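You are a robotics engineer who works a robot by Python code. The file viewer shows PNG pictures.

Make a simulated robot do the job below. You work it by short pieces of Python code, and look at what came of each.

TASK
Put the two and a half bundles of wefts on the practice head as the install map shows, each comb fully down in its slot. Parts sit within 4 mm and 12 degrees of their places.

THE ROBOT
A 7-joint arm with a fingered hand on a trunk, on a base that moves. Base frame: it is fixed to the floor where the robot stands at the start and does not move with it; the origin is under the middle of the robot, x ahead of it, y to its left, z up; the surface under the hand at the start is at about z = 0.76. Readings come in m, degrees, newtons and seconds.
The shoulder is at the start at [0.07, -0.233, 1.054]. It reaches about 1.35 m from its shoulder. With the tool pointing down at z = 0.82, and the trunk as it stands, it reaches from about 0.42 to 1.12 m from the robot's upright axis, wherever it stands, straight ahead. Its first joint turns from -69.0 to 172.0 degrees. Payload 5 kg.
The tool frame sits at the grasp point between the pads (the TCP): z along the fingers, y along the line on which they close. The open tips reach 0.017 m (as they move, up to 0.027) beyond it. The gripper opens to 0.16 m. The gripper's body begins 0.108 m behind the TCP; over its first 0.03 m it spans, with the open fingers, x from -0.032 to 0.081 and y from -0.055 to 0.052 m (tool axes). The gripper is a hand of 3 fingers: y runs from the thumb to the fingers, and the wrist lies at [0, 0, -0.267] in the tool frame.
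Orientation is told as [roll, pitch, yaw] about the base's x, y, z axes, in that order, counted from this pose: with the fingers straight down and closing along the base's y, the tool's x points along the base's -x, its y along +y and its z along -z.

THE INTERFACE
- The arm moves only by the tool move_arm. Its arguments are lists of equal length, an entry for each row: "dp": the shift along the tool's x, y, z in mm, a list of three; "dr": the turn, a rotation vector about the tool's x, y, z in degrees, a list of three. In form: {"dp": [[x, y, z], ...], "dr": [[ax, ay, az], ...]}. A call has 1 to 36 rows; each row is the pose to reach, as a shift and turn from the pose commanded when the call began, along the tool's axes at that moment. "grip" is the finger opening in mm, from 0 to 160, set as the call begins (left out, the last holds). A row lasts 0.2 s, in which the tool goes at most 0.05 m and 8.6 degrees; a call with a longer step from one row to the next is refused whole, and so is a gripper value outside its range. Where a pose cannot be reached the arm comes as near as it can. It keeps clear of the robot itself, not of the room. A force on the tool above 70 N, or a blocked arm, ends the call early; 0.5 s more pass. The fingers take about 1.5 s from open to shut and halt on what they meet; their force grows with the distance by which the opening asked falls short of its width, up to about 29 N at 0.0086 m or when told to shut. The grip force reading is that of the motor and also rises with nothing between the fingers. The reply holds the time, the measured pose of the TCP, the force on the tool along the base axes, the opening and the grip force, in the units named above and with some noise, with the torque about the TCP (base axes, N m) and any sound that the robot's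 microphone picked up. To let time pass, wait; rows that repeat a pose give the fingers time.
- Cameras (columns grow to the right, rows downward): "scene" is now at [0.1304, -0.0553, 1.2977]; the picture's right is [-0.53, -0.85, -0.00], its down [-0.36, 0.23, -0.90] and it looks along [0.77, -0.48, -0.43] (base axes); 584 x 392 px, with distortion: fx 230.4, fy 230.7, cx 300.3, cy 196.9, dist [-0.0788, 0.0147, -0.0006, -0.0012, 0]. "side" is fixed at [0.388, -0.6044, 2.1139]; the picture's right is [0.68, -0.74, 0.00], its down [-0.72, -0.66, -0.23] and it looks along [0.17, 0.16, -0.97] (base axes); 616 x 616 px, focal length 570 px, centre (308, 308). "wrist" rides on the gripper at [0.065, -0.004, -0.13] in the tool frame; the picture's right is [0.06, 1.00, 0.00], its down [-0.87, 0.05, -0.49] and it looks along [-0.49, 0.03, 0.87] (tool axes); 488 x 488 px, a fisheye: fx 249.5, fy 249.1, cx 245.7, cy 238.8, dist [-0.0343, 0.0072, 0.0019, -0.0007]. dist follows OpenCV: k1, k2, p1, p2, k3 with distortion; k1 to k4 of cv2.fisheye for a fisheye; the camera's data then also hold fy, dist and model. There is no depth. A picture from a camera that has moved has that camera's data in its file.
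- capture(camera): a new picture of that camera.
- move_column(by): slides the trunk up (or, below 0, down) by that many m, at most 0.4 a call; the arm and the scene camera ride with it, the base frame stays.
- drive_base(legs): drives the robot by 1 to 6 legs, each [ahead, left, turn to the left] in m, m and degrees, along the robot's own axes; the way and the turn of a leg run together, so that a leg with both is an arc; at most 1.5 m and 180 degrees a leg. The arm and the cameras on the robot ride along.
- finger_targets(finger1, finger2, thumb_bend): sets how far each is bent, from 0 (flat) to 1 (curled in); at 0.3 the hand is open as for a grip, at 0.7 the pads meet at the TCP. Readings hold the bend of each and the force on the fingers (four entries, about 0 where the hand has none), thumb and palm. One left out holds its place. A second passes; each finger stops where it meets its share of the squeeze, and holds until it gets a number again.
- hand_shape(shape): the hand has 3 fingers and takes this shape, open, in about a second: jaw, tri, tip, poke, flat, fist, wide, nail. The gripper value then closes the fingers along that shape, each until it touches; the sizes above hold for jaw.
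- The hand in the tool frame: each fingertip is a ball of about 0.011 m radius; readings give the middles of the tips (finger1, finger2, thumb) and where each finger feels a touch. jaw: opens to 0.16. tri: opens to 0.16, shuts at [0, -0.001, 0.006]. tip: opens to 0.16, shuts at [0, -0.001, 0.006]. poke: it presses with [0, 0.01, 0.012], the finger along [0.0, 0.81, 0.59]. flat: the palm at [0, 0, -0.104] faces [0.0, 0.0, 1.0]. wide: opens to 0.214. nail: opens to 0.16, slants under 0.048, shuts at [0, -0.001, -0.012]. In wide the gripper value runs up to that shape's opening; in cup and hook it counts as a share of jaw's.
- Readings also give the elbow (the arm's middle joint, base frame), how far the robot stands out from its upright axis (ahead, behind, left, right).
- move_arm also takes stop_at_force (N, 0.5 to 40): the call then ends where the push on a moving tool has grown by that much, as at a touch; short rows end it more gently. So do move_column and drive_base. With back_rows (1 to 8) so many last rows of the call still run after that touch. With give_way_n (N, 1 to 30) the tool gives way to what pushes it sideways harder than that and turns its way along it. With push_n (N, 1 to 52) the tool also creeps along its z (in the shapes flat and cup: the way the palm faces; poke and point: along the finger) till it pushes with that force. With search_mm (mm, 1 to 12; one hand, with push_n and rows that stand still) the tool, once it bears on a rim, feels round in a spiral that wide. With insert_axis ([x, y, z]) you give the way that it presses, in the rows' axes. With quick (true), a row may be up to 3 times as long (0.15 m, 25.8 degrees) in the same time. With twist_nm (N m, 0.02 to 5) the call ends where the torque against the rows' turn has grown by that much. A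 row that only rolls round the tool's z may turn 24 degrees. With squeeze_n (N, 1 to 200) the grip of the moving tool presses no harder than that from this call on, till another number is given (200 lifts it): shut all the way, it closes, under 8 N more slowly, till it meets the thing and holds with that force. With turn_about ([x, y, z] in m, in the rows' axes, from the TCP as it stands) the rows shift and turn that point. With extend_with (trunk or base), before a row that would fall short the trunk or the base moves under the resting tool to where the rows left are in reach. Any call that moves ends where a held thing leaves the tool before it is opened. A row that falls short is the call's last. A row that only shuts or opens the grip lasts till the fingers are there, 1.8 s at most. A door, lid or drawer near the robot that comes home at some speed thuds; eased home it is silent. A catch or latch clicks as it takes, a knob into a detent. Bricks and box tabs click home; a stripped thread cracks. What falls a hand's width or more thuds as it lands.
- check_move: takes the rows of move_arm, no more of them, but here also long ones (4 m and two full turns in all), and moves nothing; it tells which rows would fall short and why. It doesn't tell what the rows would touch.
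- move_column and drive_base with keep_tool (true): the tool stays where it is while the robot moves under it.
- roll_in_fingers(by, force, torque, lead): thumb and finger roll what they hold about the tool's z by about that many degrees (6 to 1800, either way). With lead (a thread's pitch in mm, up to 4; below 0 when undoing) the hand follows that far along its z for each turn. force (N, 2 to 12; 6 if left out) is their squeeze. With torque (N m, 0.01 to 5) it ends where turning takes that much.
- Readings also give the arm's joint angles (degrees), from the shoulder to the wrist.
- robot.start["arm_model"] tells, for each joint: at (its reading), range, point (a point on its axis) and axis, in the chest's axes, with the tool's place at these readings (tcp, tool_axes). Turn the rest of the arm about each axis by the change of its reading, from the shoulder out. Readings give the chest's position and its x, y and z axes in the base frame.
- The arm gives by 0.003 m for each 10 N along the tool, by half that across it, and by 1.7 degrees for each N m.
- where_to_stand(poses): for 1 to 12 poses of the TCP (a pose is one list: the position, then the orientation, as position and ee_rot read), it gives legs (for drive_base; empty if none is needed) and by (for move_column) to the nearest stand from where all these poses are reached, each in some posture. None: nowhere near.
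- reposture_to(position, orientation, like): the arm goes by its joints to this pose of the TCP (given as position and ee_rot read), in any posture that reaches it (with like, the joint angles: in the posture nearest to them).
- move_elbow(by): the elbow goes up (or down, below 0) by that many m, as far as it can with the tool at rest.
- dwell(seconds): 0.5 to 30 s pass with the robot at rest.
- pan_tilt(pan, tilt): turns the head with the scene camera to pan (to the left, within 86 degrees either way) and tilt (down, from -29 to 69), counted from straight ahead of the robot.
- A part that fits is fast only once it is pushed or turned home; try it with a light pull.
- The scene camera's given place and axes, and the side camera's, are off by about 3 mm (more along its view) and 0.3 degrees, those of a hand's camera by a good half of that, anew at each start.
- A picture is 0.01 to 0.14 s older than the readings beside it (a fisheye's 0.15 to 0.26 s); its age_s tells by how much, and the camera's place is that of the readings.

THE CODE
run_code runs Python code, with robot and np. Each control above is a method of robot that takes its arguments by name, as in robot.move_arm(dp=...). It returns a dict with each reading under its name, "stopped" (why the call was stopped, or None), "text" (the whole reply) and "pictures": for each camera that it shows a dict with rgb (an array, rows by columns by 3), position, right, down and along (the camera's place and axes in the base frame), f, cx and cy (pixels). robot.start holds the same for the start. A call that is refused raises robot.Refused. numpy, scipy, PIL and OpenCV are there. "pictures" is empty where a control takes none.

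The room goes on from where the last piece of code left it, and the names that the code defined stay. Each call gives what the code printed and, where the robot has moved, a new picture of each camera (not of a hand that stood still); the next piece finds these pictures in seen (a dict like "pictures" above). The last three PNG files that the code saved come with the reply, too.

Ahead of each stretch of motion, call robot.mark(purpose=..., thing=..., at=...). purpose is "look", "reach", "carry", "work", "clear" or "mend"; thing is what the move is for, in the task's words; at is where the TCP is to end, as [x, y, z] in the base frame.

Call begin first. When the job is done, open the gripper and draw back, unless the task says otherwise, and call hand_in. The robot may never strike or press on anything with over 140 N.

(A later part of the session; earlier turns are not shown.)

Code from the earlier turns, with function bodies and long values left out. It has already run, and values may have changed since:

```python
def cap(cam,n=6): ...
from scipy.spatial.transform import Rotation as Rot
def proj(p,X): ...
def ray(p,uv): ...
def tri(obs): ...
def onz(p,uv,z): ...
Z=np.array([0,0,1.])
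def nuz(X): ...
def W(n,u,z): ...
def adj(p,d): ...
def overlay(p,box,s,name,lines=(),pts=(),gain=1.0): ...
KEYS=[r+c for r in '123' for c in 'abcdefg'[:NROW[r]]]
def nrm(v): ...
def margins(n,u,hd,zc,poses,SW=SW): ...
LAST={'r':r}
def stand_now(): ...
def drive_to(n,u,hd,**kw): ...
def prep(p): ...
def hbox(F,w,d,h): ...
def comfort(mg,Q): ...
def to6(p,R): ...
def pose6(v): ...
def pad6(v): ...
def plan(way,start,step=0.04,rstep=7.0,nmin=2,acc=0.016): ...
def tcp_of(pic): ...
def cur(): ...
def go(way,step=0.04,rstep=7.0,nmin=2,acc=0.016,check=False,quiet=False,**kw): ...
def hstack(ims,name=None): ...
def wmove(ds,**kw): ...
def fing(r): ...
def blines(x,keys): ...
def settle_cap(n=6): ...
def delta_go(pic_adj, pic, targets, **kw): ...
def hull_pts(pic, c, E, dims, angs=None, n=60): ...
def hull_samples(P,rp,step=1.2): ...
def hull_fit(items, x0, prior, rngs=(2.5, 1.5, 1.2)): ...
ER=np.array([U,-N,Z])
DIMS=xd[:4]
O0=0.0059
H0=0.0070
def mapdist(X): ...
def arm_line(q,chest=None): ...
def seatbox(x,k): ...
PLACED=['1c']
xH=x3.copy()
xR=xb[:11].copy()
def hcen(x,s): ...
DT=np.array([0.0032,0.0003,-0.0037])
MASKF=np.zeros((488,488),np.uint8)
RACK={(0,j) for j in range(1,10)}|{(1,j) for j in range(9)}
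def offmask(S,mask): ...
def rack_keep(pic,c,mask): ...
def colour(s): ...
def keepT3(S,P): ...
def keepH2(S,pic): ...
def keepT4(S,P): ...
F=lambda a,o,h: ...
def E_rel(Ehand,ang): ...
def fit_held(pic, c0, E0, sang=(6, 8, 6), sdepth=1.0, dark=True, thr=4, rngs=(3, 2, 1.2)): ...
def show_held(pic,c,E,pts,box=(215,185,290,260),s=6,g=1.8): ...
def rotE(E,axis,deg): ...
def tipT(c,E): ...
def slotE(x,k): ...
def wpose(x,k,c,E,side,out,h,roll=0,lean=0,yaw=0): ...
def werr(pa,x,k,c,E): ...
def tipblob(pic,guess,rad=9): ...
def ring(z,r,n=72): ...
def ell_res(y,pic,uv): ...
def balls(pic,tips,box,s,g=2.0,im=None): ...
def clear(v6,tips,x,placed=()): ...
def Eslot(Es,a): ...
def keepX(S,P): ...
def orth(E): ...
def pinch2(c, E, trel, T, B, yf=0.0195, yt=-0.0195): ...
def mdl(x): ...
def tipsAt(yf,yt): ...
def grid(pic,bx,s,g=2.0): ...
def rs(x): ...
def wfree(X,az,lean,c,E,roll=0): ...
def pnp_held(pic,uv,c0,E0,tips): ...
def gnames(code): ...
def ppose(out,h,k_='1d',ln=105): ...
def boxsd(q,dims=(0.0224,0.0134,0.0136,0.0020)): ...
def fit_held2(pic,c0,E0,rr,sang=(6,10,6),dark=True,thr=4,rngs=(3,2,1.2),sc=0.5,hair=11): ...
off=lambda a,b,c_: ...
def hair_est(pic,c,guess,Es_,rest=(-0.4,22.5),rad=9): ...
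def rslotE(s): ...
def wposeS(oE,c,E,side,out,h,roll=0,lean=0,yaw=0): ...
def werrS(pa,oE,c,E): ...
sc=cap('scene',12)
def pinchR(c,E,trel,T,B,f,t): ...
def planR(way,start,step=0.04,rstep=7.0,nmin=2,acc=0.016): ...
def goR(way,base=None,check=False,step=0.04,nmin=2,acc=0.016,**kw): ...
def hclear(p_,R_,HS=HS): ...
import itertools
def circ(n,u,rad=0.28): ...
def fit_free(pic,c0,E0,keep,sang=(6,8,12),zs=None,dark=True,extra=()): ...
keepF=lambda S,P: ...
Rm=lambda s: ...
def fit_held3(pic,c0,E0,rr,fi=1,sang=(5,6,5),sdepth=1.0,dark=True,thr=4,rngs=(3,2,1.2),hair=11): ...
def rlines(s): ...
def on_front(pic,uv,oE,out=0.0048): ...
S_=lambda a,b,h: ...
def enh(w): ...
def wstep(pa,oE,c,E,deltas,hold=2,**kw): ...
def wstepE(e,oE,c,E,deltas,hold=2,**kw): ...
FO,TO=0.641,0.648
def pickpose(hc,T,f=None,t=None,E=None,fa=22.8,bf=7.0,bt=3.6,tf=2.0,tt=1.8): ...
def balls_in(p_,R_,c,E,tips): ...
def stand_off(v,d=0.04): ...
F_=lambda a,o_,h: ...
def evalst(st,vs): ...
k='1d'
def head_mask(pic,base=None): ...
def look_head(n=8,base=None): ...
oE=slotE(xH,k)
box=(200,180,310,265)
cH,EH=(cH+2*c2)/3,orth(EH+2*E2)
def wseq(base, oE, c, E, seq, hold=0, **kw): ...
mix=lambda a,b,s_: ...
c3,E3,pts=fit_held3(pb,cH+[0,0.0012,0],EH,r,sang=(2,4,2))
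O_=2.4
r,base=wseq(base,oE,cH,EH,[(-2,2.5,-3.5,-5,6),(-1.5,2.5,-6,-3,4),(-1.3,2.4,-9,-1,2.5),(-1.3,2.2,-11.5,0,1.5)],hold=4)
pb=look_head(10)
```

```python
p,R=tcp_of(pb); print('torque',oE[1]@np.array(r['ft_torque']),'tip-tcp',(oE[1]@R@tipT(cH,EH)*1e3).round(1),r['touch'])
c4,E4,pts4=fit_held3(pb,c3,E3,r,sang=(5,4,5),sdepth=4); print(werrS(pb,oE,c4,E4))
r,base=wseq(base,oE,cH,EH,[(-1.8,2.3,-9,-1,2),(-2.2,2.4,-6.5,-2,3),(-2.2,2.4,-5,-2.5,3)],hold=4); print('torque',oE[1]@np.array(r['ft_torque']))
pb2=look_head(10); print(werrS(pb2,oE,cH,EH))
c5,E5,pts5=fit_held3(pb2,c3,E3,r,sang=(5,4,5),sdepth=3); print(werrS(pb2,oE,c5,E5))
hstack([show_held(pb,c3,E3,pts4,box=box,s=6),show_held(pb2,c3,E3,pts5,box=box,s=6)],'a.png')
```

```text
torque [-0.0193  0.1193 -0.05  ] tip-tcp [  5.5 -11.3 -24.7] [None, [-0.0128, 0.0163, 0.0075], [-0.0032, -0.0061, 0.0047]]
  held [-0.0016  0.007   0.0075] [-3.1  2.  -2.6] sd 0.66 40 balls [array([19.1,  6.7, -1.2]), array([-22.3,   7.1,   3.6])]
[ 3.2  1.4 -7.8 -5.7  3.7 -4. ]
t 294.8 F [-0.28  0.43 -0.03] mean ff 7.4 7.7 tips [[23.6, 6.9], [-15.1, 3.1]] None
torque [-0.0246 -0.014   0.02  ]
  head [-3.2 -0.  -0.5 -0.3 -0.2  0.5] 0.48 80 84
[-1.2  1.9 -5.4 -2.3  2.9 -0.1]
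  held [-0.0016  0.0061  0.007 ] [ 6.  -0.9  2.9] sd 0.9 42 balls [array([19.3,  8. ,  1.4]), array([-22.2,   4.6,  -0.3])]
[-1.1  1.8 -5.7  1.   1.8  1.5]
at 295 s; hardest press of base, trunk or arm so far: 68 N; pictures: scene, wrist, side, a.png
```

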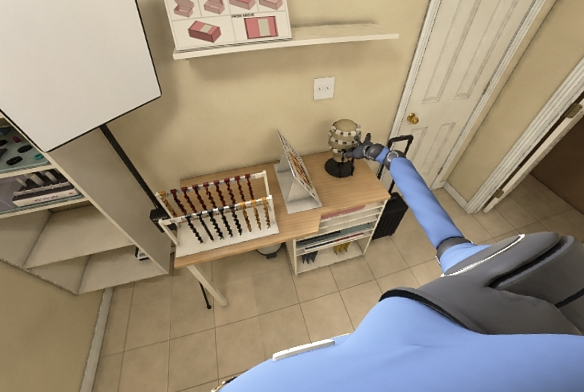

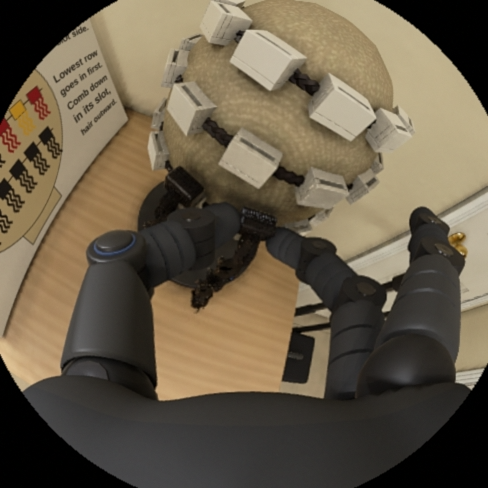

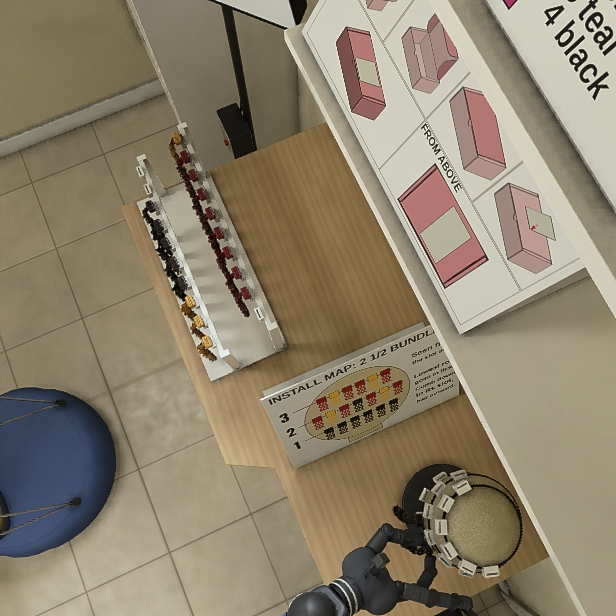

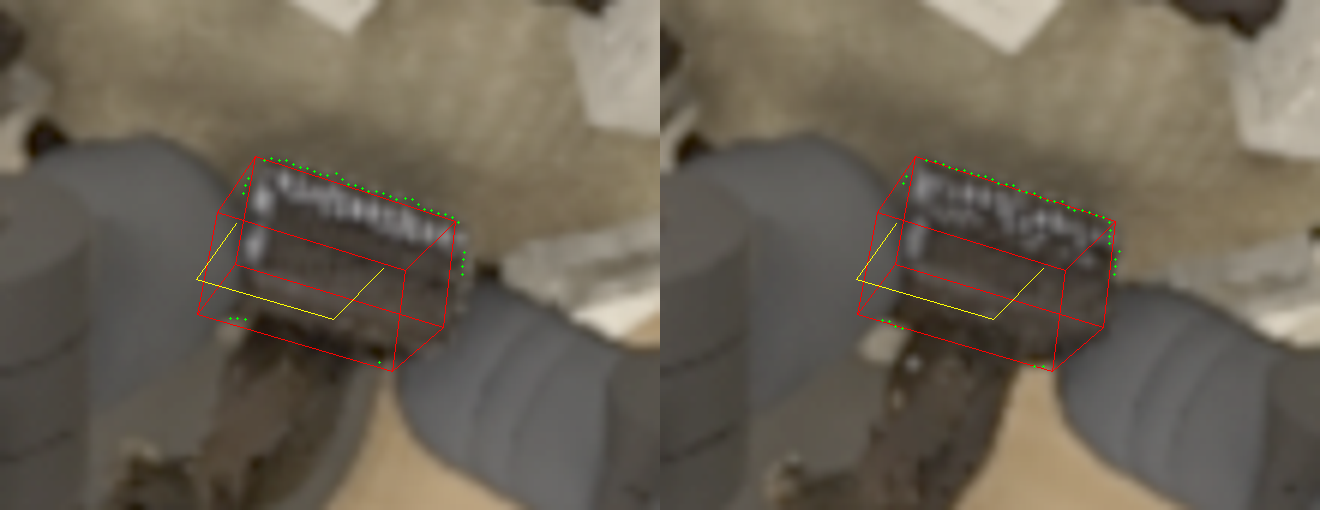

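```python
Fv=np.array([-3.74,3.39,10.65])@oE[1]; Tv=np.array([-0.0193,0.1193,-0.05])@oE[1]; p,R=tcp_of(pb); pt=p+R@DT
r0_=np.cross(Fv,Tv)/(Fv@Fv)
for s_ in (-0.03,-0.02,-0.01,0,0.01): print((oE[1]@(pt+r0_+s_*nrm(Fv)-oE[0])*1e3).round(1))
print('tcp',(oE[1]@(pt-oE[0])*1e3).round(1),'hdr',(oE[1]@(p+R@c4-oE[0])*1e3).round(1))
sd=cap('side',10); overlay(sd,(385,500,475,590),8,'a.png',seatbox(xH,k)+blines(xH,['2d','2e']),gain=1.8)
```

```text
[11.3  9.7 -3. ]
[ 8.1 12.6  6. ]
[ 5.  15.5 15. ]
[ 1.8 18.4 24.1]
[-1.4 21.3 33.1]
tcp [-8.6 15.5 21.3] hdr [ 0.6  8.6 13.6]
at 295 s; hardest press of base, trunk or arm so far: 68 N; pictures: a.png
```

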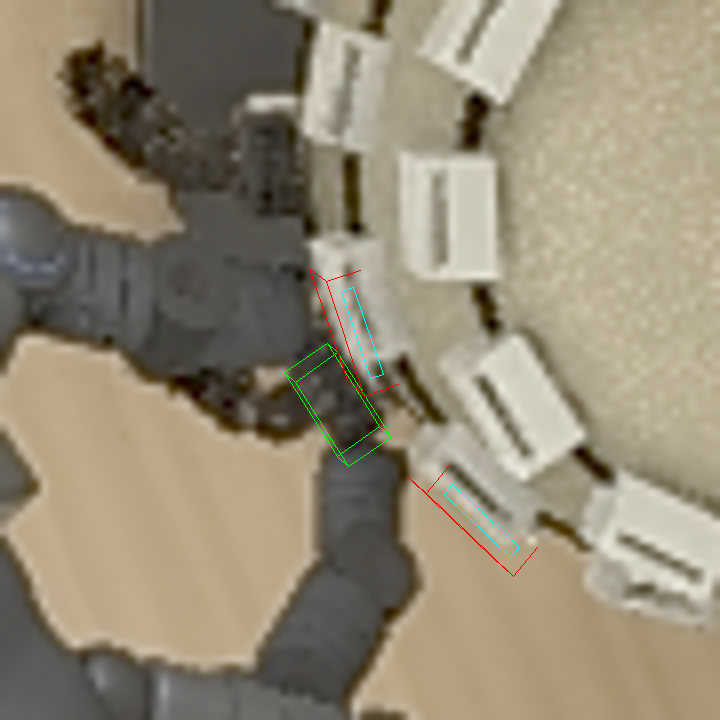

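```python
r,base=wseq(base,oE,cH,EH,[(-2.2,2.1,-5.3,-2,-1),(-2.2,1.9,-6.5,-1.5,-4),(-2.2,1.9,-8.5,-1,-5),(-2.2,1.9,-10.5,-1,-5)],hold=4)
pb=look_head(10); print(werrS(pb,oE,cH,EH),clear(to6(*tcp_of(pb)),r['fingertips'],xH,PLACED))
hstack([overlay(pb,box,5,None,seatbox(xH,k),gain=1.8)],'a.png')
```

```text
t 296.5 F [0.4  0.44 0.13] mean ff 7.5 7.2 tips [[23.6, 6.9], [-15.1, 3.1]] None
  head [-3.7  0.4 -0.5 -0.3 -0.2  0.6] 0.58 74 78
[ -1.4   1.7 -10.7  -1.2  -4.7  -0. ]  21.0 2f   |   5.9 1d   |   5.7 head
at 297 s; hardest press of base, trunk or arm so far: 68 N; pictures: scene, wrist, side, a.png
```

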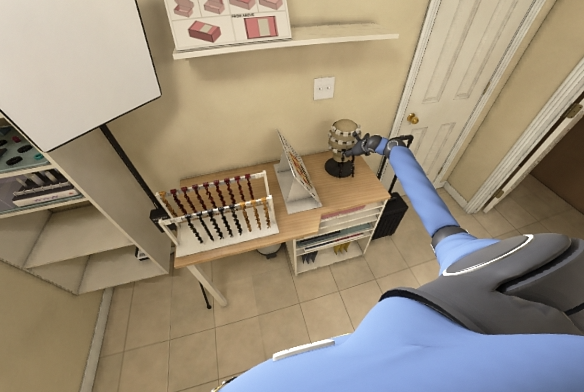

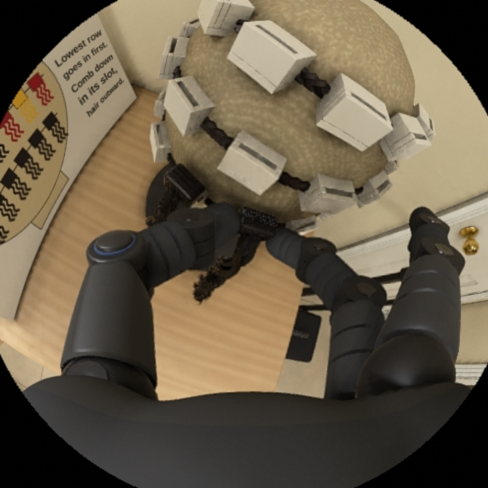

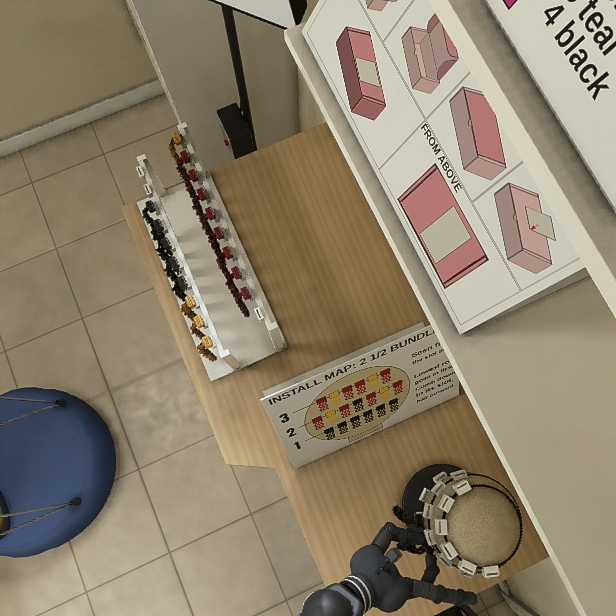

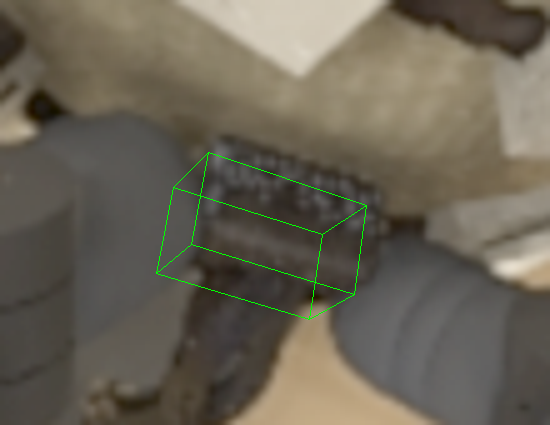

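```python
robot.mark(purpose='work',thing='press the black weft home in slot 1d',at=[float(x) for x in pose6(wposeS(oE,cH,EH,-2.2,1.9,-16.5,-1,-5))[0]])
r,base=wseq(base,oE,cH,EH,[(-2.2,1.9,-13,-1,-5),(-2.2,1.9,-15,-1,-5),(-2.2,1.9,-16.5,-1,-5)],hold=4)
pb=look_head(10); print(werrS(pb,oE,cH,EH),clear(to6(*tcp_of(pb)),r['fingertips'],xH,PLACED))
hstack([overlay(pb,box,5,None,seatbox(xH,k),gain=1.8)],'a.png')
```

```text
t 298.2 F [0.32 1.92 3.13] mean ff 7.7 7.3 tips [[23.6, 6.9], [-15.1, 3.1]] None
  head [-3.1 -1.1 -1.6 -0.3 -0.4  0.7] 0.47 75 78
[ -1.4   2.3 -14.6  -1.2  -4.7  -0. ]  20.2 2f   |   3.5 1d   |   3.8 1d
at 298 s; hardest press of base, trunk or arm so far: 68 N; pictures: scene, wrist, side, a.png
```

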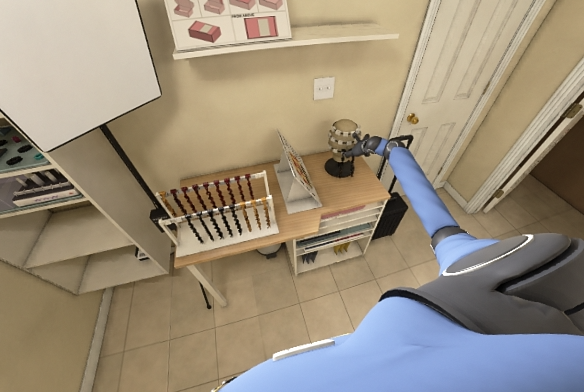

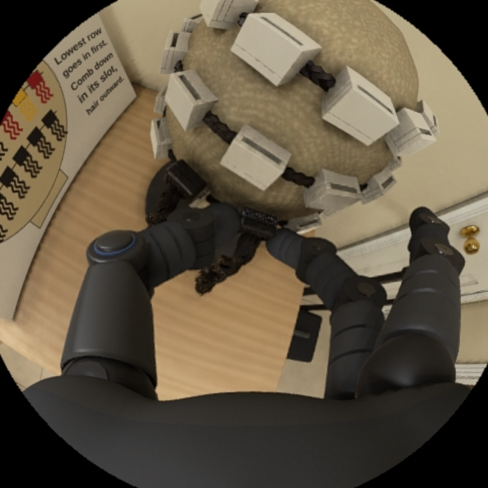

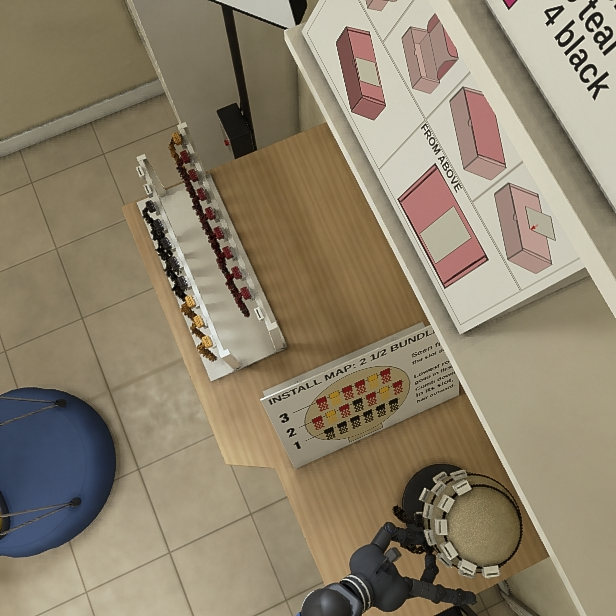

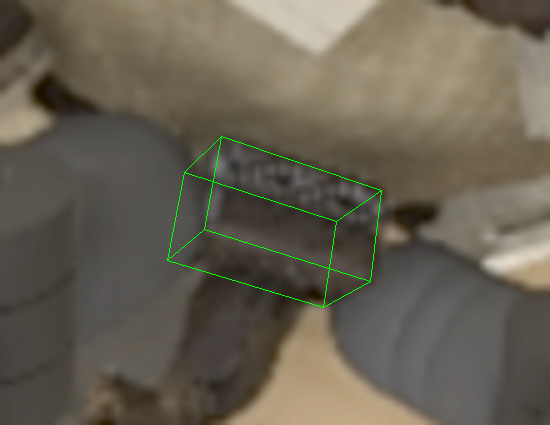

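```python
def release(k,oE,dist=0.045):
    p_,R_=cur(); d=nrm(oE[1][1]+0.45*Z)
    robot.mark(purpose='clear',thing='weft in slot '+k,at=[float(x) for x in p_+d*dist])
    r=robot.finger_targets(finger2=FO-0.006,thumb_bend=TO-0.003); LAST['r']=r; print('open',r['finger forces'],r['fingertips'][1:])
    r=wmove([d*dist*s_ for s_ in (0.12,0.4,0.75,1)]); return r
def seated(pic,k,dark=True):
    o_,E_=slotE(xH,k); c0=o_+np.array([0,O0,H0])@E_
    hp=proj(pic,[c0+np.array([0,a,h])@E_ for a,h in [(.008,-.002),(.012,-.004),(.016,-.012),(.016,-.024)]]); rad=0.0078*249/np.linalg.norm(c0-pic['position'])
    keep=lambda S,P:offmask(S,MASKF)&(np.linalg.norm(S[:,None,:2]-hp,axis=2).min(1)>rad)
    x,f,Ms=hull_fit([(prep(pic),lambda x:hull_pts(pic,c0+x*1e-3@E_,E_,DIMS),keep,5,dark)],np.zeros(3),lambda x:x/[1,0.5,3],rngs=(3,2,1.2))
    print('  seat',k,x.round(1),round(np.std(f.fun),2),len(Ms[0])); uv=proj(pic,c0)[0].astype(int)
    return overlay(pic,(uv[0]-35,uv[1]-30,uv[0]+35,uv[1]+40),5,None,seatbox(xH,k),gain=1.7)
r=release(k,oE); PLACED.append(k)
pb=look_head(10,MASKF); hstack([seated(pb,'1d'),seated(pb,'1c')],'a.png')
```

```text
open [0.1, 0.9, 0.0, 0.0, 0.2, 0.0] [[-0.0149, 0.0256, 0.0067], [0.0006, -0.0232, 0.0046]]
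t 300.8 nuz [0.6723 0.6711 0.9893] F [0.1, -0.1, -0.3] w 0.1251 ff 0.0 q [12.2, 41.8, 6.9, 84.2, -38.5, -39.7, 118.1] stop None
  head [-2.4 -1.8 -0.4 -0.3 -0.2  0.6] 0.61 93 98
  seat 1d [-1.7  2.2  4. ] 0.88 57
  seat 1c [-0.2  0.5  1.6] 0.91 59
at 301 s; hardest press of base, trunk or arm so far: 68 N; pictures: scene, wrist, side, a.png
```

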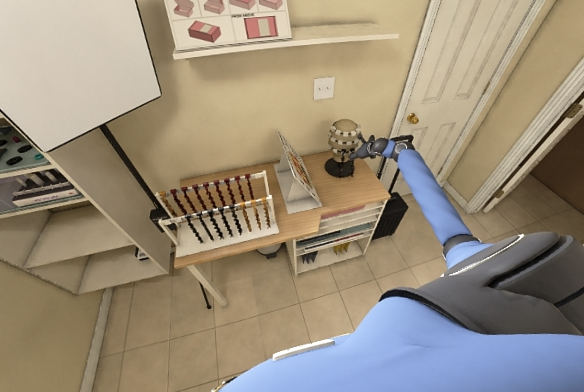

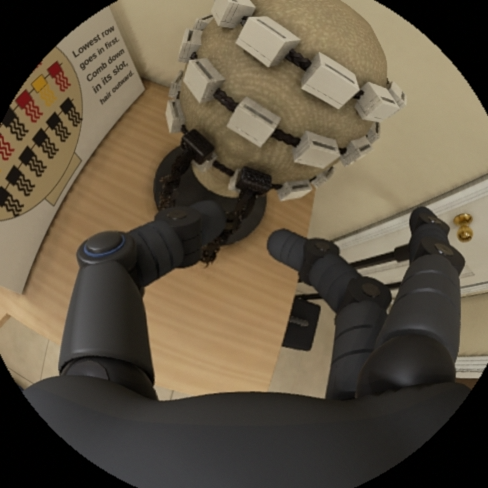

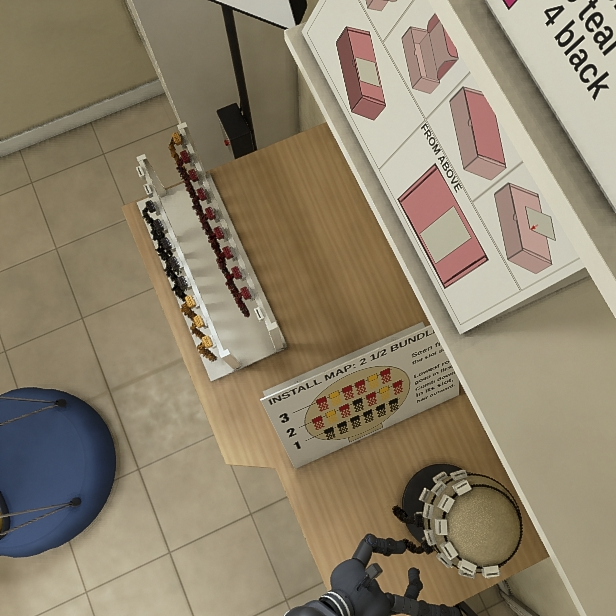

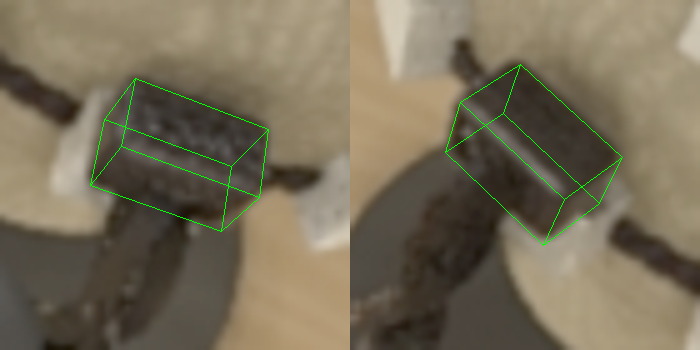

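```python
def nominal_grip(T):
    p_,R_=pose6(pickpose(hcen(xR,(0,2)),T)); return R_.T@(hcen(xR,(0,2))-p_)+[0,0.002,0],ER@R_
def ins_poses(k_,c,E): return [wpose(xH,k_,c,E,*a) for a in [(3,22,8,-14,1),(3,1,1,-14,1),(0,0.9,-16,0,-3)]]
SW3=np.arange(20,71,10.)
def score_st(st,vs,need_map=True):
    Q,mg,_,_=margins(*st,[pose6(pad6(v)) for v in vs],SW3); cm=comfort(mg,Q).min(0); j=cm.argmax()
    return cm[j],np.median(cm),Q[:,j]
for T in (46,56):
  print('rack T',T)
  for s_ in [(0,2),(0,5),(0,9),(1,0),(1,4),(1,8)]:
    vG=pickpose(hcen(xR,s_),T); vs=[stand_off(vG),vG,vG+[-0.04,0,0.05,0,0,0]]
    for hd in (-15,10): print(s_,hd,[int(score_st((-0.33,u_,hd,1.525),vs)[1]) for u_ in np.arange(-0.6,0.41,0.1)])
print(np.arange(-0.6,0.41,0.1).round(1))
for k_ in KEYS:
    if k_ in PLACED: continue
    T=46 if k_[1] in 'ab' else 56; c_,E_=nominal_grip(T); vs=ins_poses(k_,c_,E_); res_=[]
    for st in itertools.product((-0.33,-0.2,-0.07,0.05),np.arange(-0.5,1.01,0.1),(-15,)):
        res_.append((score_st(st+(1.525,),vs)[1],st))
    good=[(round(b[0],2),round(float(b[1]),1)) for a,b in res_ if a>=20]
    print(k_,np.round(vs[1][3:]),'best',int(max(res_)[0]),np.round(max(res_)[1],2),{n_:(min(u for n2,u in good if n2==n_),max(u for n2,u in good if n2==n_)) for n_ in sorted({g[0] for g in good})})
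```

```text
rack T 46
(0, 2) -15 [17, 10, 4, -16, -34, -42, -44, -41, -29, -7, -50]
(0, 2) 10 [17, 13, 5, -20, -44, -54, -57, -57, -54, -47, -24]
(0, 5) -15 [20, 17, 13, 3, -8, -29, -40, -44, -43, -34, -14]
(0, 5) 10 [16, 18, 14, 10, -8, -37, -51, -56, -58, -56, -50]
(0, 9) -15 [24, 23, 19, 17, 12, 1, -12, -32, -41, -44, -42]
(0, 9) 10 [14, 15, 16, 18, 14, 8, -14, -40, -52, -57, -57]
(1, 0) -15 [2, -3, -8, -20, -26, -26, -19, -3, -7, -50, -50]
(1, 0) 10 [-1, -6, -19, -37, -45, -48, -48, -42, -29, 0, -50]
(1, 4) -15 [13, 9, 0, -3, -11, -22, -27, -25, -16, 0, -6]
(1, 4) 10 [13, 6, -3, -7, -23, -39, -46, -48, -47, -40, -24]
(1, 8) -15 [21, 17, 13, 8, -1, -3, -13, -23, -27, -24, -13]
(1, 8) 10 [15, 16, 12, 4, -5, -7, -28, -40, -46, -48, -46]
rack T 56
(0, 2) -15 [22, 19, 16, 8, -15, -27, -32, -33, -25, -5, -50]
(0, 2) 10 [16, 13, 10, 8, -20, -35, -43, -48, -48, -43, -24]
(0, 5) -15 [29, 23, 19, 18, 15, -9, -23, -31, -33, -29, -12]
(0, 5) 10 [18, 17, 14, 11, 11, -13, -30, -41, -47, -49, -46]
(0, 9) -15 [36, 35, 28, 22, 19, 17, 15, -12, -25, -31, -33]
(0, 9) 10 [21, 21, 17, 17, 13, 11, 11, -16, -32, -42, -47]
(1, 0) -15 [19, 13, 8, 4, -11, -16, -12, 0, -1, -29, -50]
(1, 0) 10 [20, 15, 9, -14, -30, -38, -41, -38, -27, 0, -50]
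(1, 4) -15 [30, 25, 17, 12, 8, 1, -13, -16, -10, 1, -3]
(1, 4) 10 [27, 23, 19, 13, 9, -17, -32, -39, -41, -37, -23]
(1, 8) -15 [33, 33, 29, 24, 16, 11, 8, -2, -13, -15, -7]
(1, 8) 10 [23, 25, 27, 22, 19, 12, 9, -20, -33, -39, -40]
[-0.6 -0.5 -0.4 -0.3 -0.2 -0.1 -0.   0.1  0.2  0.3  0.4]
1a [-100.   49.  -41.] best 9 [  0.05  -0.5  -15.  ] {}
1b [-70.  49. -41.] best 26 [ -0.07  -0.5  -15.  ] {-0.07: (-0.5, -0.5), 0.05: (-0.5, -0.5)}
1e [ 23.  59. -38.] best 41 [ -0.33   0.5  -15.  ] {-0.33: (0.2, 1.0), -0.2: (0.1, 1.0), -0.07: (0.2, 1.0), 0.05: (0.3, 0.9)}
1f [ 53.  59. -38.] best 36 [ -0.07   1.   -15.  ] {-0.33: (0.6, 0.9), -0.2: (0.6, 1.0), -0.07: (0.7, 1.0), 0.05: (0.7, 1.0)}
2a [-116.   49.  -41.] best -47 [  0.05  -0.3  -15.  ] {}
2b [-86.  49. -41.] best 14 [ -0.07  -0.5  -15.  ] {}
2c [-52.  59. -38.] best 38 [  0.05  -0.5  -15.  ] {-0.33: (-0.3, -0.1), -0.2: (-0.4, -0.2), -0.07: (-0.5, -0.3), 0.05: (-0.5, -0.3)}
2d [-22.  59. -38.] best 41 [ -0.33  -0.1  -15.  ] {-0.33: (-0.2, 0.3), -0.2: (-0.3, 0.2), -0.07: (-0.4, 0.1), 0.05: (-0.5, -0.0)}
2e [  8.  59. -38.] best 38 [ -0.33   0.4  -15.  ] {-0.33: (-0.0, 0.9), -0.2: (-0.1, 0.7), -0.07: (-0.0, 0.3)}
2f [ 39.  59. -38.] best 38 [ -0.33   0.8  -15.  ] {-0.33: (0.4, 1.0), -0.2: (0.5, 1.0), -0.07: (0.5, 1.0), 0.05: (1.0, 1.0)}
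2g [ 69.  59. -38.] best 26 [  0.05   1.   -15.  ] {-0.2: (0.9, 1.0), -0.07: (0.9, 1.0), 0.05: (0.9, 1.0)}
3a [-105.   49.  -41.] best -15 [  0.05  -0.4  -15.  ] {}
3b [-73.  49. -41.] best 18 [ -0.07  -0.5  -15.  ] {}
3c [-38.  59. -38.] best 40 [ -0.07  -0.4  -15.  ] {-0.33: (-0.3, -0.0), -0.2: (-0.4, -0.1), -0.07: (-0.5, -0.1), 0.05: (-0.5, -0.1)}
3d [ -6.  59. -38.] best 37 [ -0.33   0.1  -15.  ] {-0.33: (-0.1, 0.5), -0.2: (-0.2, 0.3), -0.07: (-0.3, 0.2), 0.05: (-0.0, -0.0)}
3e [ 26.  59. -38.] best 36 [ -0.33   0.7  -15.  ] {-0.33: (0.2, 1.0), -0.2: (0.3, 1.0), -0.07: (0.4, 0.8)}
3f [ 58.  59. -38.] best 30 [ -0.2   1.  -15. ] {-0.33: (0.8, 0.9), -0.2: (0.8, 1.0), -0.07: (0.8, 1.0), 0.05: (0.9, 1.0)}
at 301 s; hardest press of base, trunk or arm so far: 68 N; pictures: none, as the robot has not moved
```

```python
def comfort2(mg,Q):
    m=mg.copy(); m[...,5]=np.where(mg[...,5]<=-50,-50,108-np.abs(Q[...,5])); m=m.min(2); return np.minimum(m,Q[:,:,1]+0.3*np.maximum(Q[:,:,0],0)+5)
def arm_lines(Q,ch):
    return np.array([arm_line(q,ch) for q in Q])
SW4=np.arange(10,91,20.)
def ev2(st,vs,detail=False):
    Q,mg,elb,_=margins(*st,[pose6(pad6(v)) for v in vs],SW4); cm=comfort2(mg,Q).min(0)
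    if not detail: return cm
    ch=(W(st[0],st[1],st[3]),Rot.from_euler('z',st[2],degrees=True).as_matrix())
    md=np.array([[mapdist(arm_line(q,ch)).min() for q in Qi] for Qi in Q]).min(0); return cm.round(),md.round(2),Q[1,cm.argmax()].round()
for k_ in ('1a','1b','2a','2b','3a','3b'):
  for T in (44,56):
    c_,E_=nominal_grip(T)
    for ro in (-12,12):
        vs=[wpose(xH,k_,c_,E_,*a) for a in [(0,20,8,ro,1),(0,1,1,ro,1),(0,0.9,-16,0,-3)]]
        res_=[(np.median(ev2(st,vs)),st) for st in itertools.product((-0.2,-0.05,0.08),(-0.65,-0.5,-0.35,-0.2),(-15,15),(1.525,1.4))]
        sc_,st=max(res_); print(k_,T,ro,np.round(vs[1][3:]),st,*ev2(st,vs,True))
```

```text
1a 44 -12 [-100.   47.  -39.] (0.08, -0.5, -15, 1.525) [20. 26. 10.  1. 20.] [0.13 0.11 0.13 0.15 0.15] [ 28.  42.  15.  46.  51. -67.  76.]
1a 44 12 [-76.  45.  -5.] (0.08, -0.5, -15, 1.525) [32. 37.  6.  7. 26.] [0.13 0.12 0.16 0.16 0.16] [  9.  41.  33.  67.  11. -67. 121.]
1a 56 -12 [-95.  58. -36.] (0.08, -0.5, 15, 1.525) [31. 33. 36.  6.  3.] [0.09 0.08 0.08 0.1  0.1 ] [-25.  43.  60.  56.  34. -64. 100.]
1a 56 12 [-80.  56.  -7.] (0.08, -0.5, -15, 1.525) [35. 37. 39. -3. 21.] [0.1  0.08 0.09 0.11 0.11] [  3.  47.  18.  68.  20. -63. 133.]
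1b 44 -12 [-70.  47. -39.] (0.08, -0.5, -15, 1.525) [38. 43. 31. 11. -6.] [0.11 0.11 0.15 0.16 0.16] [  2.  39.  41.  72.   1. -62.  89.]
1b 44 12 [-46.  45.  -5.] (-0.05, -0.5, 15, 1.525) [30. 28. 26. 10. -6.] [0.14 0.16 0.2  0.2  0.2 ] [-16.  44.  99.  51. -24. -49. 101.]
1b 56 -12 [-65.  58. -36.] (-0.2, -0.35, 15, 1.525) [39. 39. 40. 19. -5.] [0.08 0.08 0.09 0.12 0.12] [-19.  46.  50.  60.  12. -53. 107.]
1b 56 12 [-50.  56.  -7.] (0.08, -0.5, -15, 1.525) [34. 40. 35. 16. -1.] [0.08 0.1  0.13 0.15 0.15] [ -5.  37.  51.  74. -17. -42. 117.]
2a 44 -12 [-115.   47.  -39.] (-0.05, -0.2, -15, 1.525) [-17. -29. -77. -24. -14.] [0.19 0.16 0.22 0.2  0.2 ] [  75.   40.  -82.   22.  -93.  -48. -108.]
2a 44 12 [-91.  45.  -5.] (0.08, -0.5, 15, 1.525) [19. 27. -8. 14. -1.] [0.19 0.18 0.2  0.2  0.2 ] [-18.  45.  76.  61.  28. -72. 114.]
2a 56 -12 [-111.   58.  -36.] (0.08, -0.5, 15, 1.525) [  9.  12.  13. -50.  13.] [0.16 0.13 0.12 0.16 0.16] [ -39.   71.   36.   33.  -58.  -62. -147.]
2a 56 12 [-95.  56.  -7.] (0.08, -0.5, 15, 1.525) [22. 25. 32.  2.  4.] [0.16 0.14 0.14 0.16 0.16] [-28.  45.  64.  61.  29. -71. 130.]
2b 44 -12 [-85.  47. -39.] (-0.05, -0.5, 15, 1.525) [27. 31. 22. -0. -3.] [0.19 0.18 0.19 0.19 0.19] [-14.  50.  71.  51.  20. -64.  86.]
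2b 44 12 [-61.  45.  -5.] (-0.05, -0.35, -15, 1.525) [28. 29. -7. 13. 23.] [0.14 0.15 0.21 0.21 0.21] [ 11.  39.  27.  80.  -3. -73. 128.]
2b 56 -12 [-80.  58. -36.] (0.08, -0.5, -15, 1.525) [36. 40. 40.  6. -3.] [0.14 0.13 0.13 0.16 0.16] [ 10.  38.  29.  71.  41. -58.  70.]
2b 56 12 [-65.  56.  -7.] (-0.05, -0.35, 15, 1.525) [32. 35. 33. -1.  1.] [0.13 0.12 0.15 0.18 0.18] [-17.  31.  71.  84.  17. -61. 107.]
3a 44 -12 [-104.   47.  -39.] (0.08, -0.5, -15, 1.525) [  9.  16. -50.  12.   9.] [0.23 0.2  0.25 0.23 0.23] [ 42.  46.   5.  36.  57. -69.  72.]
3a 44 12 [-80.  45.  -5.] (0.08, -0.5, -15, 1.525) [22. 29. -4. 20. 18.] [0.21 0.19 0.24 0.24 0.24] [ 14.  45.  30.  69.  20. -76. 115.]
3a 56 -12 [-100.   58.  -36.] (0.08, -0.5, 15, 1.525) [19. 21. 32. -5. -1.] [0.19 0.17 0.16 0.2  0.2 ] [-26.  49.  62.  57.  44. -73.  91.]
3a 56 12 [-84.  56.  -7.] (0.08, -0.5, 15, 1.525) [31. 40. 30. -4. -4.] [0.19 0.17 0.19 0.21 0.21] [-20.  40.  77.  69.  32. -62. 102.]
3b 44 -12 [-72.  47. -39.] (-0.05, -0.5, 15, 1.525) [35. 32. 24.  9. -7.] [0.21 0.22 0.24 0.24 0.24] [ -6.  48.  85.  57.  21. -60.  57.]
3b 44 12 [-49.  45.  -5.] (-0.2, -0.2, -15, 1.525) [28. 27. -8. 14. 22.] [0.18 0.22 0.26 0.26 0.26] [ 29.  26.  23.  77.  31. -71.  80.]
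3b 56 -12 [-68.  58. -36.] (-0.05, -0.5, -15, 1.525) [42. 43. 38. 13. -7.] [0.17 0.17 0.19 0.21 0.21] [ 18.  44.  25.  63.  18. -55.  81.]
3b 56 12 [-52.  56.  -7.] (-0.2, -0.2, -15, 1.525) [32. 40. 31. -6. 23.] [0.15 0.16 0.22 0.23 0.23] [ 21.  34.  10.  80.  26. -64. 102.]
at 301 s; hardest press of base, trunk or arm so far: 68 N; pictures: none, as the robot has not moved
```

```python
sc2=cap('scene',2); sd=cap('side',2)
t_=tri([(sc,(281,80)),(sc2,(161,95)),(sd,(296,28))]); print('right-bottom',nuz(t_[0]).round(2),t_[1])
A_=t_[0]
for z in (A_[2],): print('left-bottom',nuz(np.ravel(onz(sc,(196,124),z))).round(2), nuz(np.ravel(onz(sc2,(0,152),z))).round(2))
# right edge line: intersect the planes seen from both stands
def plane(pic,a,b): return nrm(np.cross(np.ravel(ray(pic,a)),np.ravel(ray(pic,b))))
d=nrm(np.cross(plane(sc,(281,80),(295,0)),plane(sc2,(161,95),(135,0)))); d*=np.sign(d[2]); print('edge dir',nuz(d).round(2))
for z in (1.4,1.6,1.8,2.0): print(nuz(A_+d*(z-A_[2])/d[2]).round(2))
print('cam',nuz(sc['position']).round(2),stand_now(),nuz(sc2['position']).round(2))
```

```text
right-bottom [ 0.83 -0.17  1.35] [-0.0201  0.6946 -2.3419 -1.4328  0.353   0.9309]
left-bottom [ 0.55 -0.49  1.35] [ 0.58 -0.62  1.35]
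edge dir [-0.22  0.18  0.96]
[ 0.82 -0.17  1.4 ]
[ 0.78 -0.13  1.6 ]
[ 0.73 -0.09  1.8 ]
[ 0.68 -0.05  2.  ]
cam [-0.16 -0.29  1.73] (np.float64(-0.3203184783697104), np.float64(0.09509806735635266), -14.6, 1.5252) [-0.19  0.12  1.74]
at 301 s; hardest press of base, trunk or arm so far: 68 N; pictures: none, as the robot has not moved
```

```python
HS2=[((-0.015,0.023,0.006),.011),((-0.015,0.043,-0.017),.013),((-0.015,0.055,-0.055),.018),((0,-0.023,0.005),.012),((0,-0.04,-0.02),.014),((0,-0.065,-0.055),.021),((0,-0.05,-0.09),.022),((0.015,0.116,-0.007),.011),((0.015,0.1,-0.04),.014),((0.015,0.075,-0.075),.02),((0,0,-0.125),.055),((0,0,-0.16),.05),((0,0,-0.2),.042),((0,0,-0.267),.05),((0.065,0,-0.135),.026)]
def obsdist(X,rad):
    a=nuz(X); bd=lambda lo,hi:np.linalg.norm(np.maximum(np.maximum(np.array(lo)-a,a-np.array(hi)),0),axis=1)
    D={'rackF':bd([0.455,-0.315,0.76],[0.512,0.175,0.992]),'rackB':bd([0.56,-0.315,0.76],[0.62,0.175,1.046]),'map':mapdist(X),
       'head':np.hypot(np.maximum(np.hypot(a[:,0]-xH[0],a[:,1]-xH[1])-0.105,0),np.maximum(a[:,2]-1.09,0)),'wall':0.975-a[:,0],'shelf':bd([0.77,-0.1,1.485],[1,1.2,1.8])}
    return {k_:float((v-rad).min()) for k_,v in D.items()}
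def hand_pts(p_,R_,held):
    X=[p_+R_@np.array(a) for a,_ in HS2]; rad=[b for _,b in HS2]
    if held:
        hd=nrm(R_[:,2]*[1,1,0]); X+=[p_-Z*0.022]+[p_-hd*0.018-Z*h for h in (0.04,0.08,0.12,0.16,0.195)]; rad+=[.01]+[.012]*5
    return np.array(X),np.array(rad)
def mins(ds): return {k_:round(min(d[k_] for d in ds)*1e3) for k_ in ds[0] if min(d[k_] for d in ds)<0.06}
def path_check(way,held,st=None,start=None):
    st=st or stand_now(); P_=plan(way,to6(*cur()) if start is None else start); ch=(W(st[0],st[1],st[3]),Rot.from_euler('z',st[2],degrees=True).as_matrix())
    Q,mg,_,_=margins(*st,[pose6(v) for v in P_],SW4); cm=comfort2(mg,Q)
    print('  hand',mins([obsdist(*hand_pts(*pose6(v),held)) for v in P_]),'arm',[mins([obsdist(arm_line(q,ch)[:13],0.042) for q in Q[:,j]]) for j in (0,1,2)],'margin',cm.min(0).round(),'best',cm.max(1).min().round())
def ride(v6,st0,st1):
    p_,R_=pose6(v6); Rz=Rot.from_euler('z',st1[2]-st0[2],degrees=True).as_matrix(); return to6(W(st1[0],st1[1],0)+Rz@(p_-W(st0[0],st0[1],0)),Rz@R_)
def ride_check(v6,st0,st1,held):
    Q,mg,_,_=margins(*st0[:3],1.525,[pose6(v6)],SW4[:3]); dh=[]; da=[]
    for s_ in np.linspace(0,1,15):
        st=np.array(st0[:3])*(1-s_)+np.array(st1[:3])*s_; dh.append(obsdist(*hand_pts(*pose6(ride(v6,st0,st)),held))); ch=(W(st[0],st[1],1.525),Rot.from_euler('z',st[2],degrees=True).as_matrix())
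        da+=[obsdist(arm_line(q,ch)[:13],0.042) for q in Q[0]]
    print('  ride hand',mins(dh),'arm',mins(da),'ends',ride(v6,st0,st1).round(3))
s=(0,2); T=52; stR=(-0.33,-0.55,-15); vG=pickpose(hcen(xR,s),T); vC=np.r_[0.405,vG[1],1.04,vG[3:]]; vC0=ride(vC,stR,stand_now()); print(vC0.round(3))
path_check([vC0],False); ride_check(vC0,stand_now(),stR,False); path_check([stand_off(vG),vG],False,stR+(1.525,),vC)
```

```text
[  0.417   0.456   1.04   -5.313  51.463 -22.034]
  hand {'head': 30} arm [{}, {}, {}] margin [11. 17. 17. 17. 14.] best 17.0
  ride hand {'rackF': 45} arm {} ends [  0.405  -0.184   1.04   -5.713  51.463 -22.034]
  hand {'rackF': -14, 'rackB': 50} arm [{}, {}, {}] margin [10. 18. 18. 18. 16.] best 18.0
at 301 s; hardest press of base, trunk or arm so far: 68 N; pictures: none, as the robot has not moved
```

```python
def loc_rack2(pic,tgt,mask=None,sig=(0.7,0.5,0.3),rngs=(4,2.5,1.5,1.2),c0=None):
    mask=MASKF if mask is None else mask; img=prep(pic); items=[]; off=np.zeros(3) if c0 is None else c0-hcen(xR,tgt)
    for s_ in sorted(RACK):
        c=hcen(xR,s_)+(off if s_==tgt else 0); v=nrm(c-pic['position'])
        if v@pic['along']<0.62 or np.linalg.norm(c-pic['position'])>0.3: continue
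        kp_=rack_keep(pic,c,mask); P_,rp=hull_pts(pic,c,ER,DIMS); S=hull_samples(P_,rp)
        if kp_(S,P_).mean()<0.3: continue
        items.append((img,lambda x,c=c,s_=s_:hull_pts(adj(pic,x[:6]),c+(x[6:9]*1e-3@ER if s_==tgt else 0),ER,DIMS),kp_,6,colour(s_)!='Y'))
    x,f,Ms=hull_fit(items,np.zeros(9),lambda x:np.r_[x[:3]/2.5,x[3:6]/0.35,x[6:9]/np.array(sig)],rngs=rngs)
    print('  rack',x.round(1),round(np.std(f.fun),2),len(items)); return adj(pic,x[:6]),hcen(xR,tgt)+off+x[6:9]*1e-3@ER
def show_hdr(pic,hc,half=45,s_=5,tips=None):
    uv=proj(pic,hc)[0].astype(int); bx_=(uv[0]-half-10,uv[1]-35,uv[0]+half+20,uv[1]+45)
    im=overlay(pic,bx_,s_,None,hbox(lambda a,o_,h:hc+np.array([a,o_,h+0.0063])@ER,0.0217,0.0122,0.0126),gain=1.6)
    return balls(pic,tips,bx_,s_,im=im) if tips else im
robot.mark(purpose='reach',thing='black weft on the rack',at=[float(x) for x in W(*vG[:3])])
r=go([vC0],check=True); r=drive_to(*stR); r=go([stand_off(vG)],check=True); fing(r)
w=settle_cap(10); pa,hc=loc_rack2(w,s,sig=(0.7,1,2)); show_hdr(pa,hc).save('a.png')
```

```text
t 303.8 nuz [0.4192 0.4565 1.0429] F [-0.1, 0.2, -0.4] w 0.1251 ff 0.2 q [-12.6, 32.9, 10.0, 128.0, -31.6, -63.6, 129.9] stop None
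   rows 12 err [ 1.9 -0.2  2.4  0.3 -0.2  0.4]
t 307.8 nuz [ 0.4033 -0.1874  1.0431] F [0.7, 0.6, 0.4] w 0.1251 ff 0.1 q [-12.7, 32.9, 9.9, 128.1, -31.5, -63.6, 129.9] stop None
stand [ -0.33   -0.555 -15.1     1.528]
t 309.6 nuz [ 0.442  -0.1851  1.0036] F [0.3, 0.4, 0.3] w 0.1251 ff 0.1 q [-10.4, 32.4, 5.5, 121.7, -21.3, -60.6, 120.8] stop None
   rows 5 err [-1.2  0.  -0.7 -0.  -0.1  0.4]
    {'finger forces': [0.0, 0.0, 0.1, 0.0, 0.0, 0.1], 'fingertips': [[0.0158, 0.115, -0.007], [-0.0147, 0.024, 0.0062], [0.0003, -0.0235, 0.0045]]}
  rack [-1.3 -0.5  2.1  0.3  0.4  0.4 -0.9  0.6  0.7] 0.77 11
at 310 s; hardest press of base, trunk or arm so far: 68 N; pictures: scene, wrist, side, a.png
```

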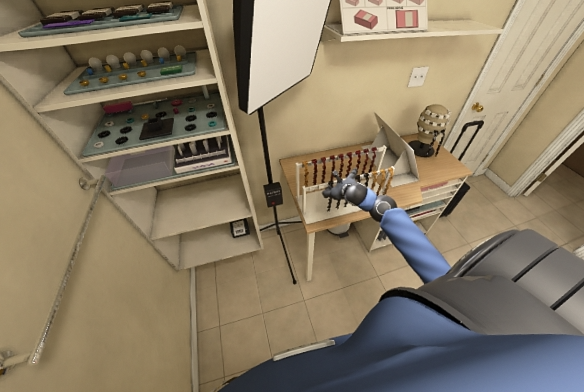

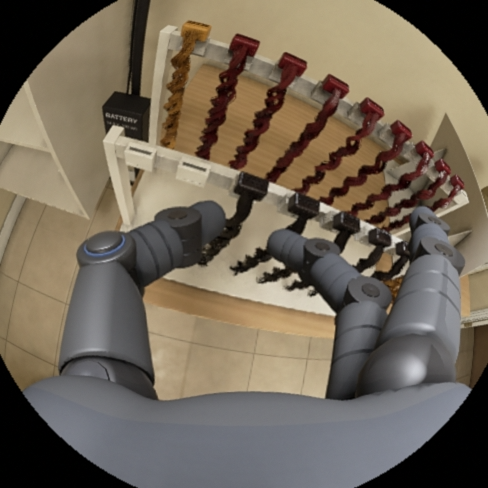

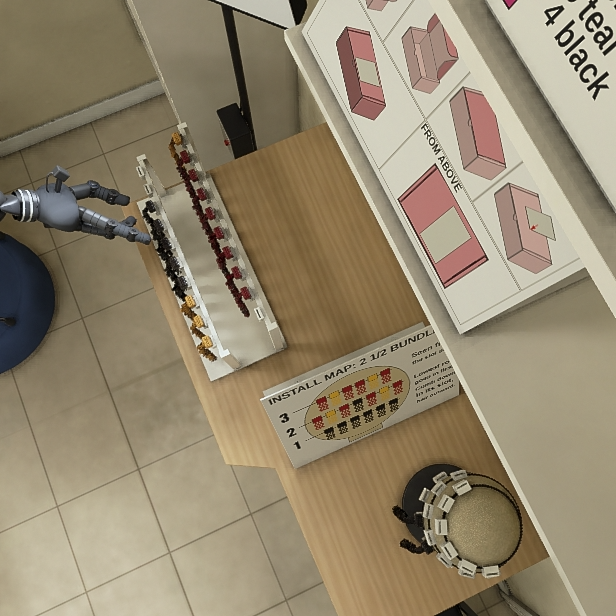

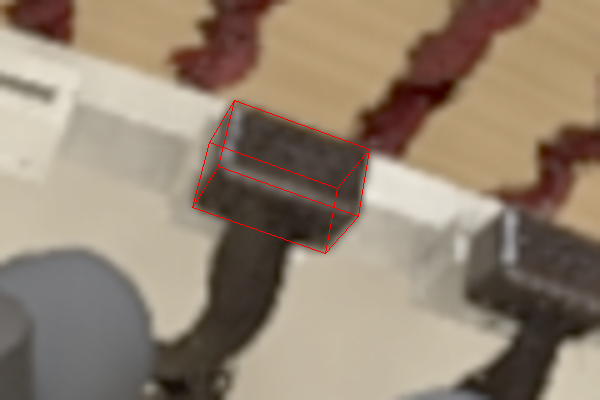

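```python
def approach(pa,hc,T,s):
    tips=LAST['r']['fingertips']; vG=pickpose(hc,T,f=tips[1],bf=6.7,bt=3.5,tf=1.5,tt=1.5,fa=22.6)
    r=delta_go(pa,None,[stand_off(vG,0.015),vG],step=0.014,acc=0.012); print('  ff',r['finger forces'])
    w=settle_cap(8); pb,hc2=loc_rack2(w,s,c0=hc,sig=(0.5,0.4,0.2)); B=balls_in(*tcp_of(pb),hc2,ER,r['fingertips'][1:]); print('  balls',B)
    return pb,hc2,B
pb,hc2,B=approach(pa,hc,T,s); show_hdr(pb,hc2,s_=6,tips=LAST['r']['fingertips']).save('a.png')
```

```text
t 311.1 nuz [ 0.4802 -0.1861  0.987 ] F [-0.5, -0.2, 0.5] w 0.1251 ff 0.1 q [-6.9, 32.6, 1.7, 116.6, -16.0, -58.8, 116.6] stop None
  ff [0.0, 0.9, 0.0, 0.0, 0.1, 0.0]
  rack [-0.8  0.8  2.5  0.1  0.5 -0.2 -0.9 -0.8  0.8] 0.7 8
  balls [array([21.3,  8.3,  0.8]), array([-28.4,   6.7,  -1.5])]
at 311 s; hardest press of base, trunk or arm so far: 68 N; pictures: scene, wrist, side, a.png
```

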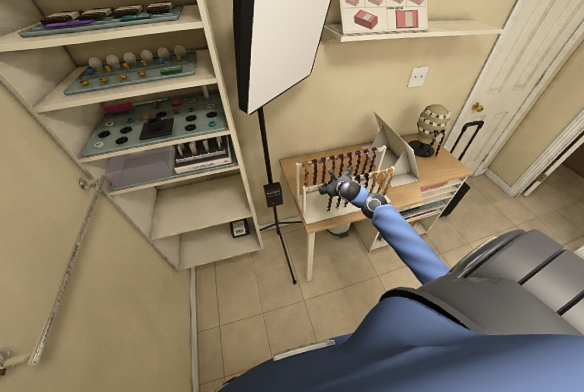

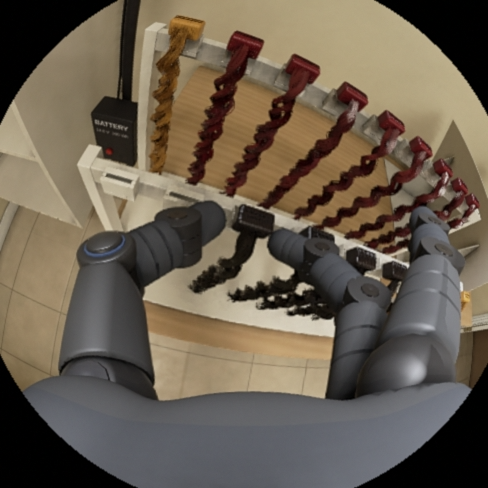

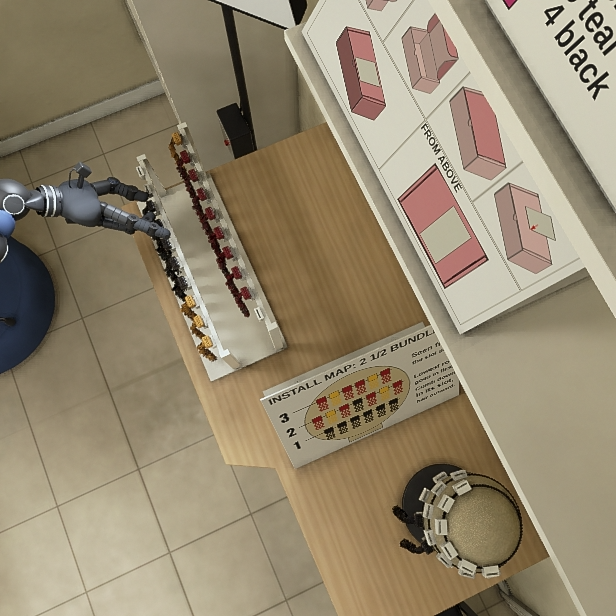

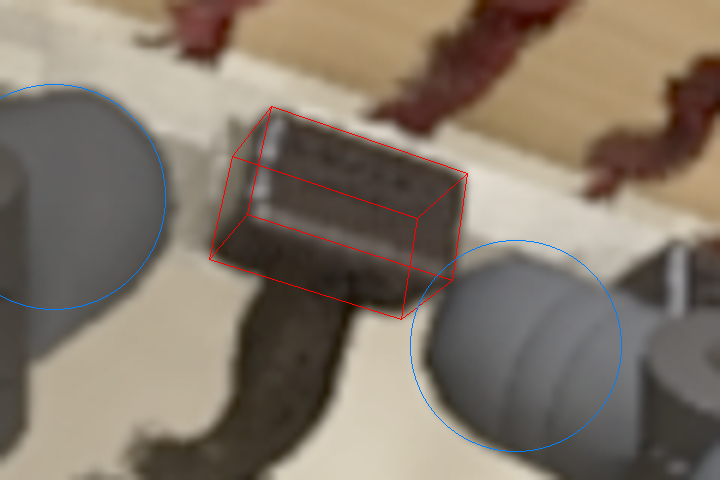

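```python
r=LAST['r']; p,R=tcp_of(pb); print(r['touch'],r['fingertips']); print(balls_in(p,R,hcen(xR,s),ER,[r['touch'][1]]+r['fingertips'][1:]))
pb_,hc3=loc_rack2(pb,s,sig=(0.7,0.5,0.3)); print(balls_in(*tcp_of(pb_),hc3,ER,r['fingertips'][1:]))
```

```text
[None, [-0.0121, 0.0287, 0.0064], None] [[0.0158, 0.115, -0.007], [-0.0147, 0.024, 0.0062], [0.0003, -0.0235, 0.0045]]
[array([23.2,  5.7,  5.4]), array([19.5,  8.1,  2.2]), array([-30.2,   6.5,  -0. ])]
  rack [-0.1 -0.1 -0.   0.  -0.   0.  -1.8 -0.1  1.6] 0.73 9
[array([21.4,  8.2,  0.6]), array([-28.4,   6.7,  -1.7])]
at 311 s; hardest press of base, trunk or arm so far: 68 N; pictures: none, as the robot has not moved
```

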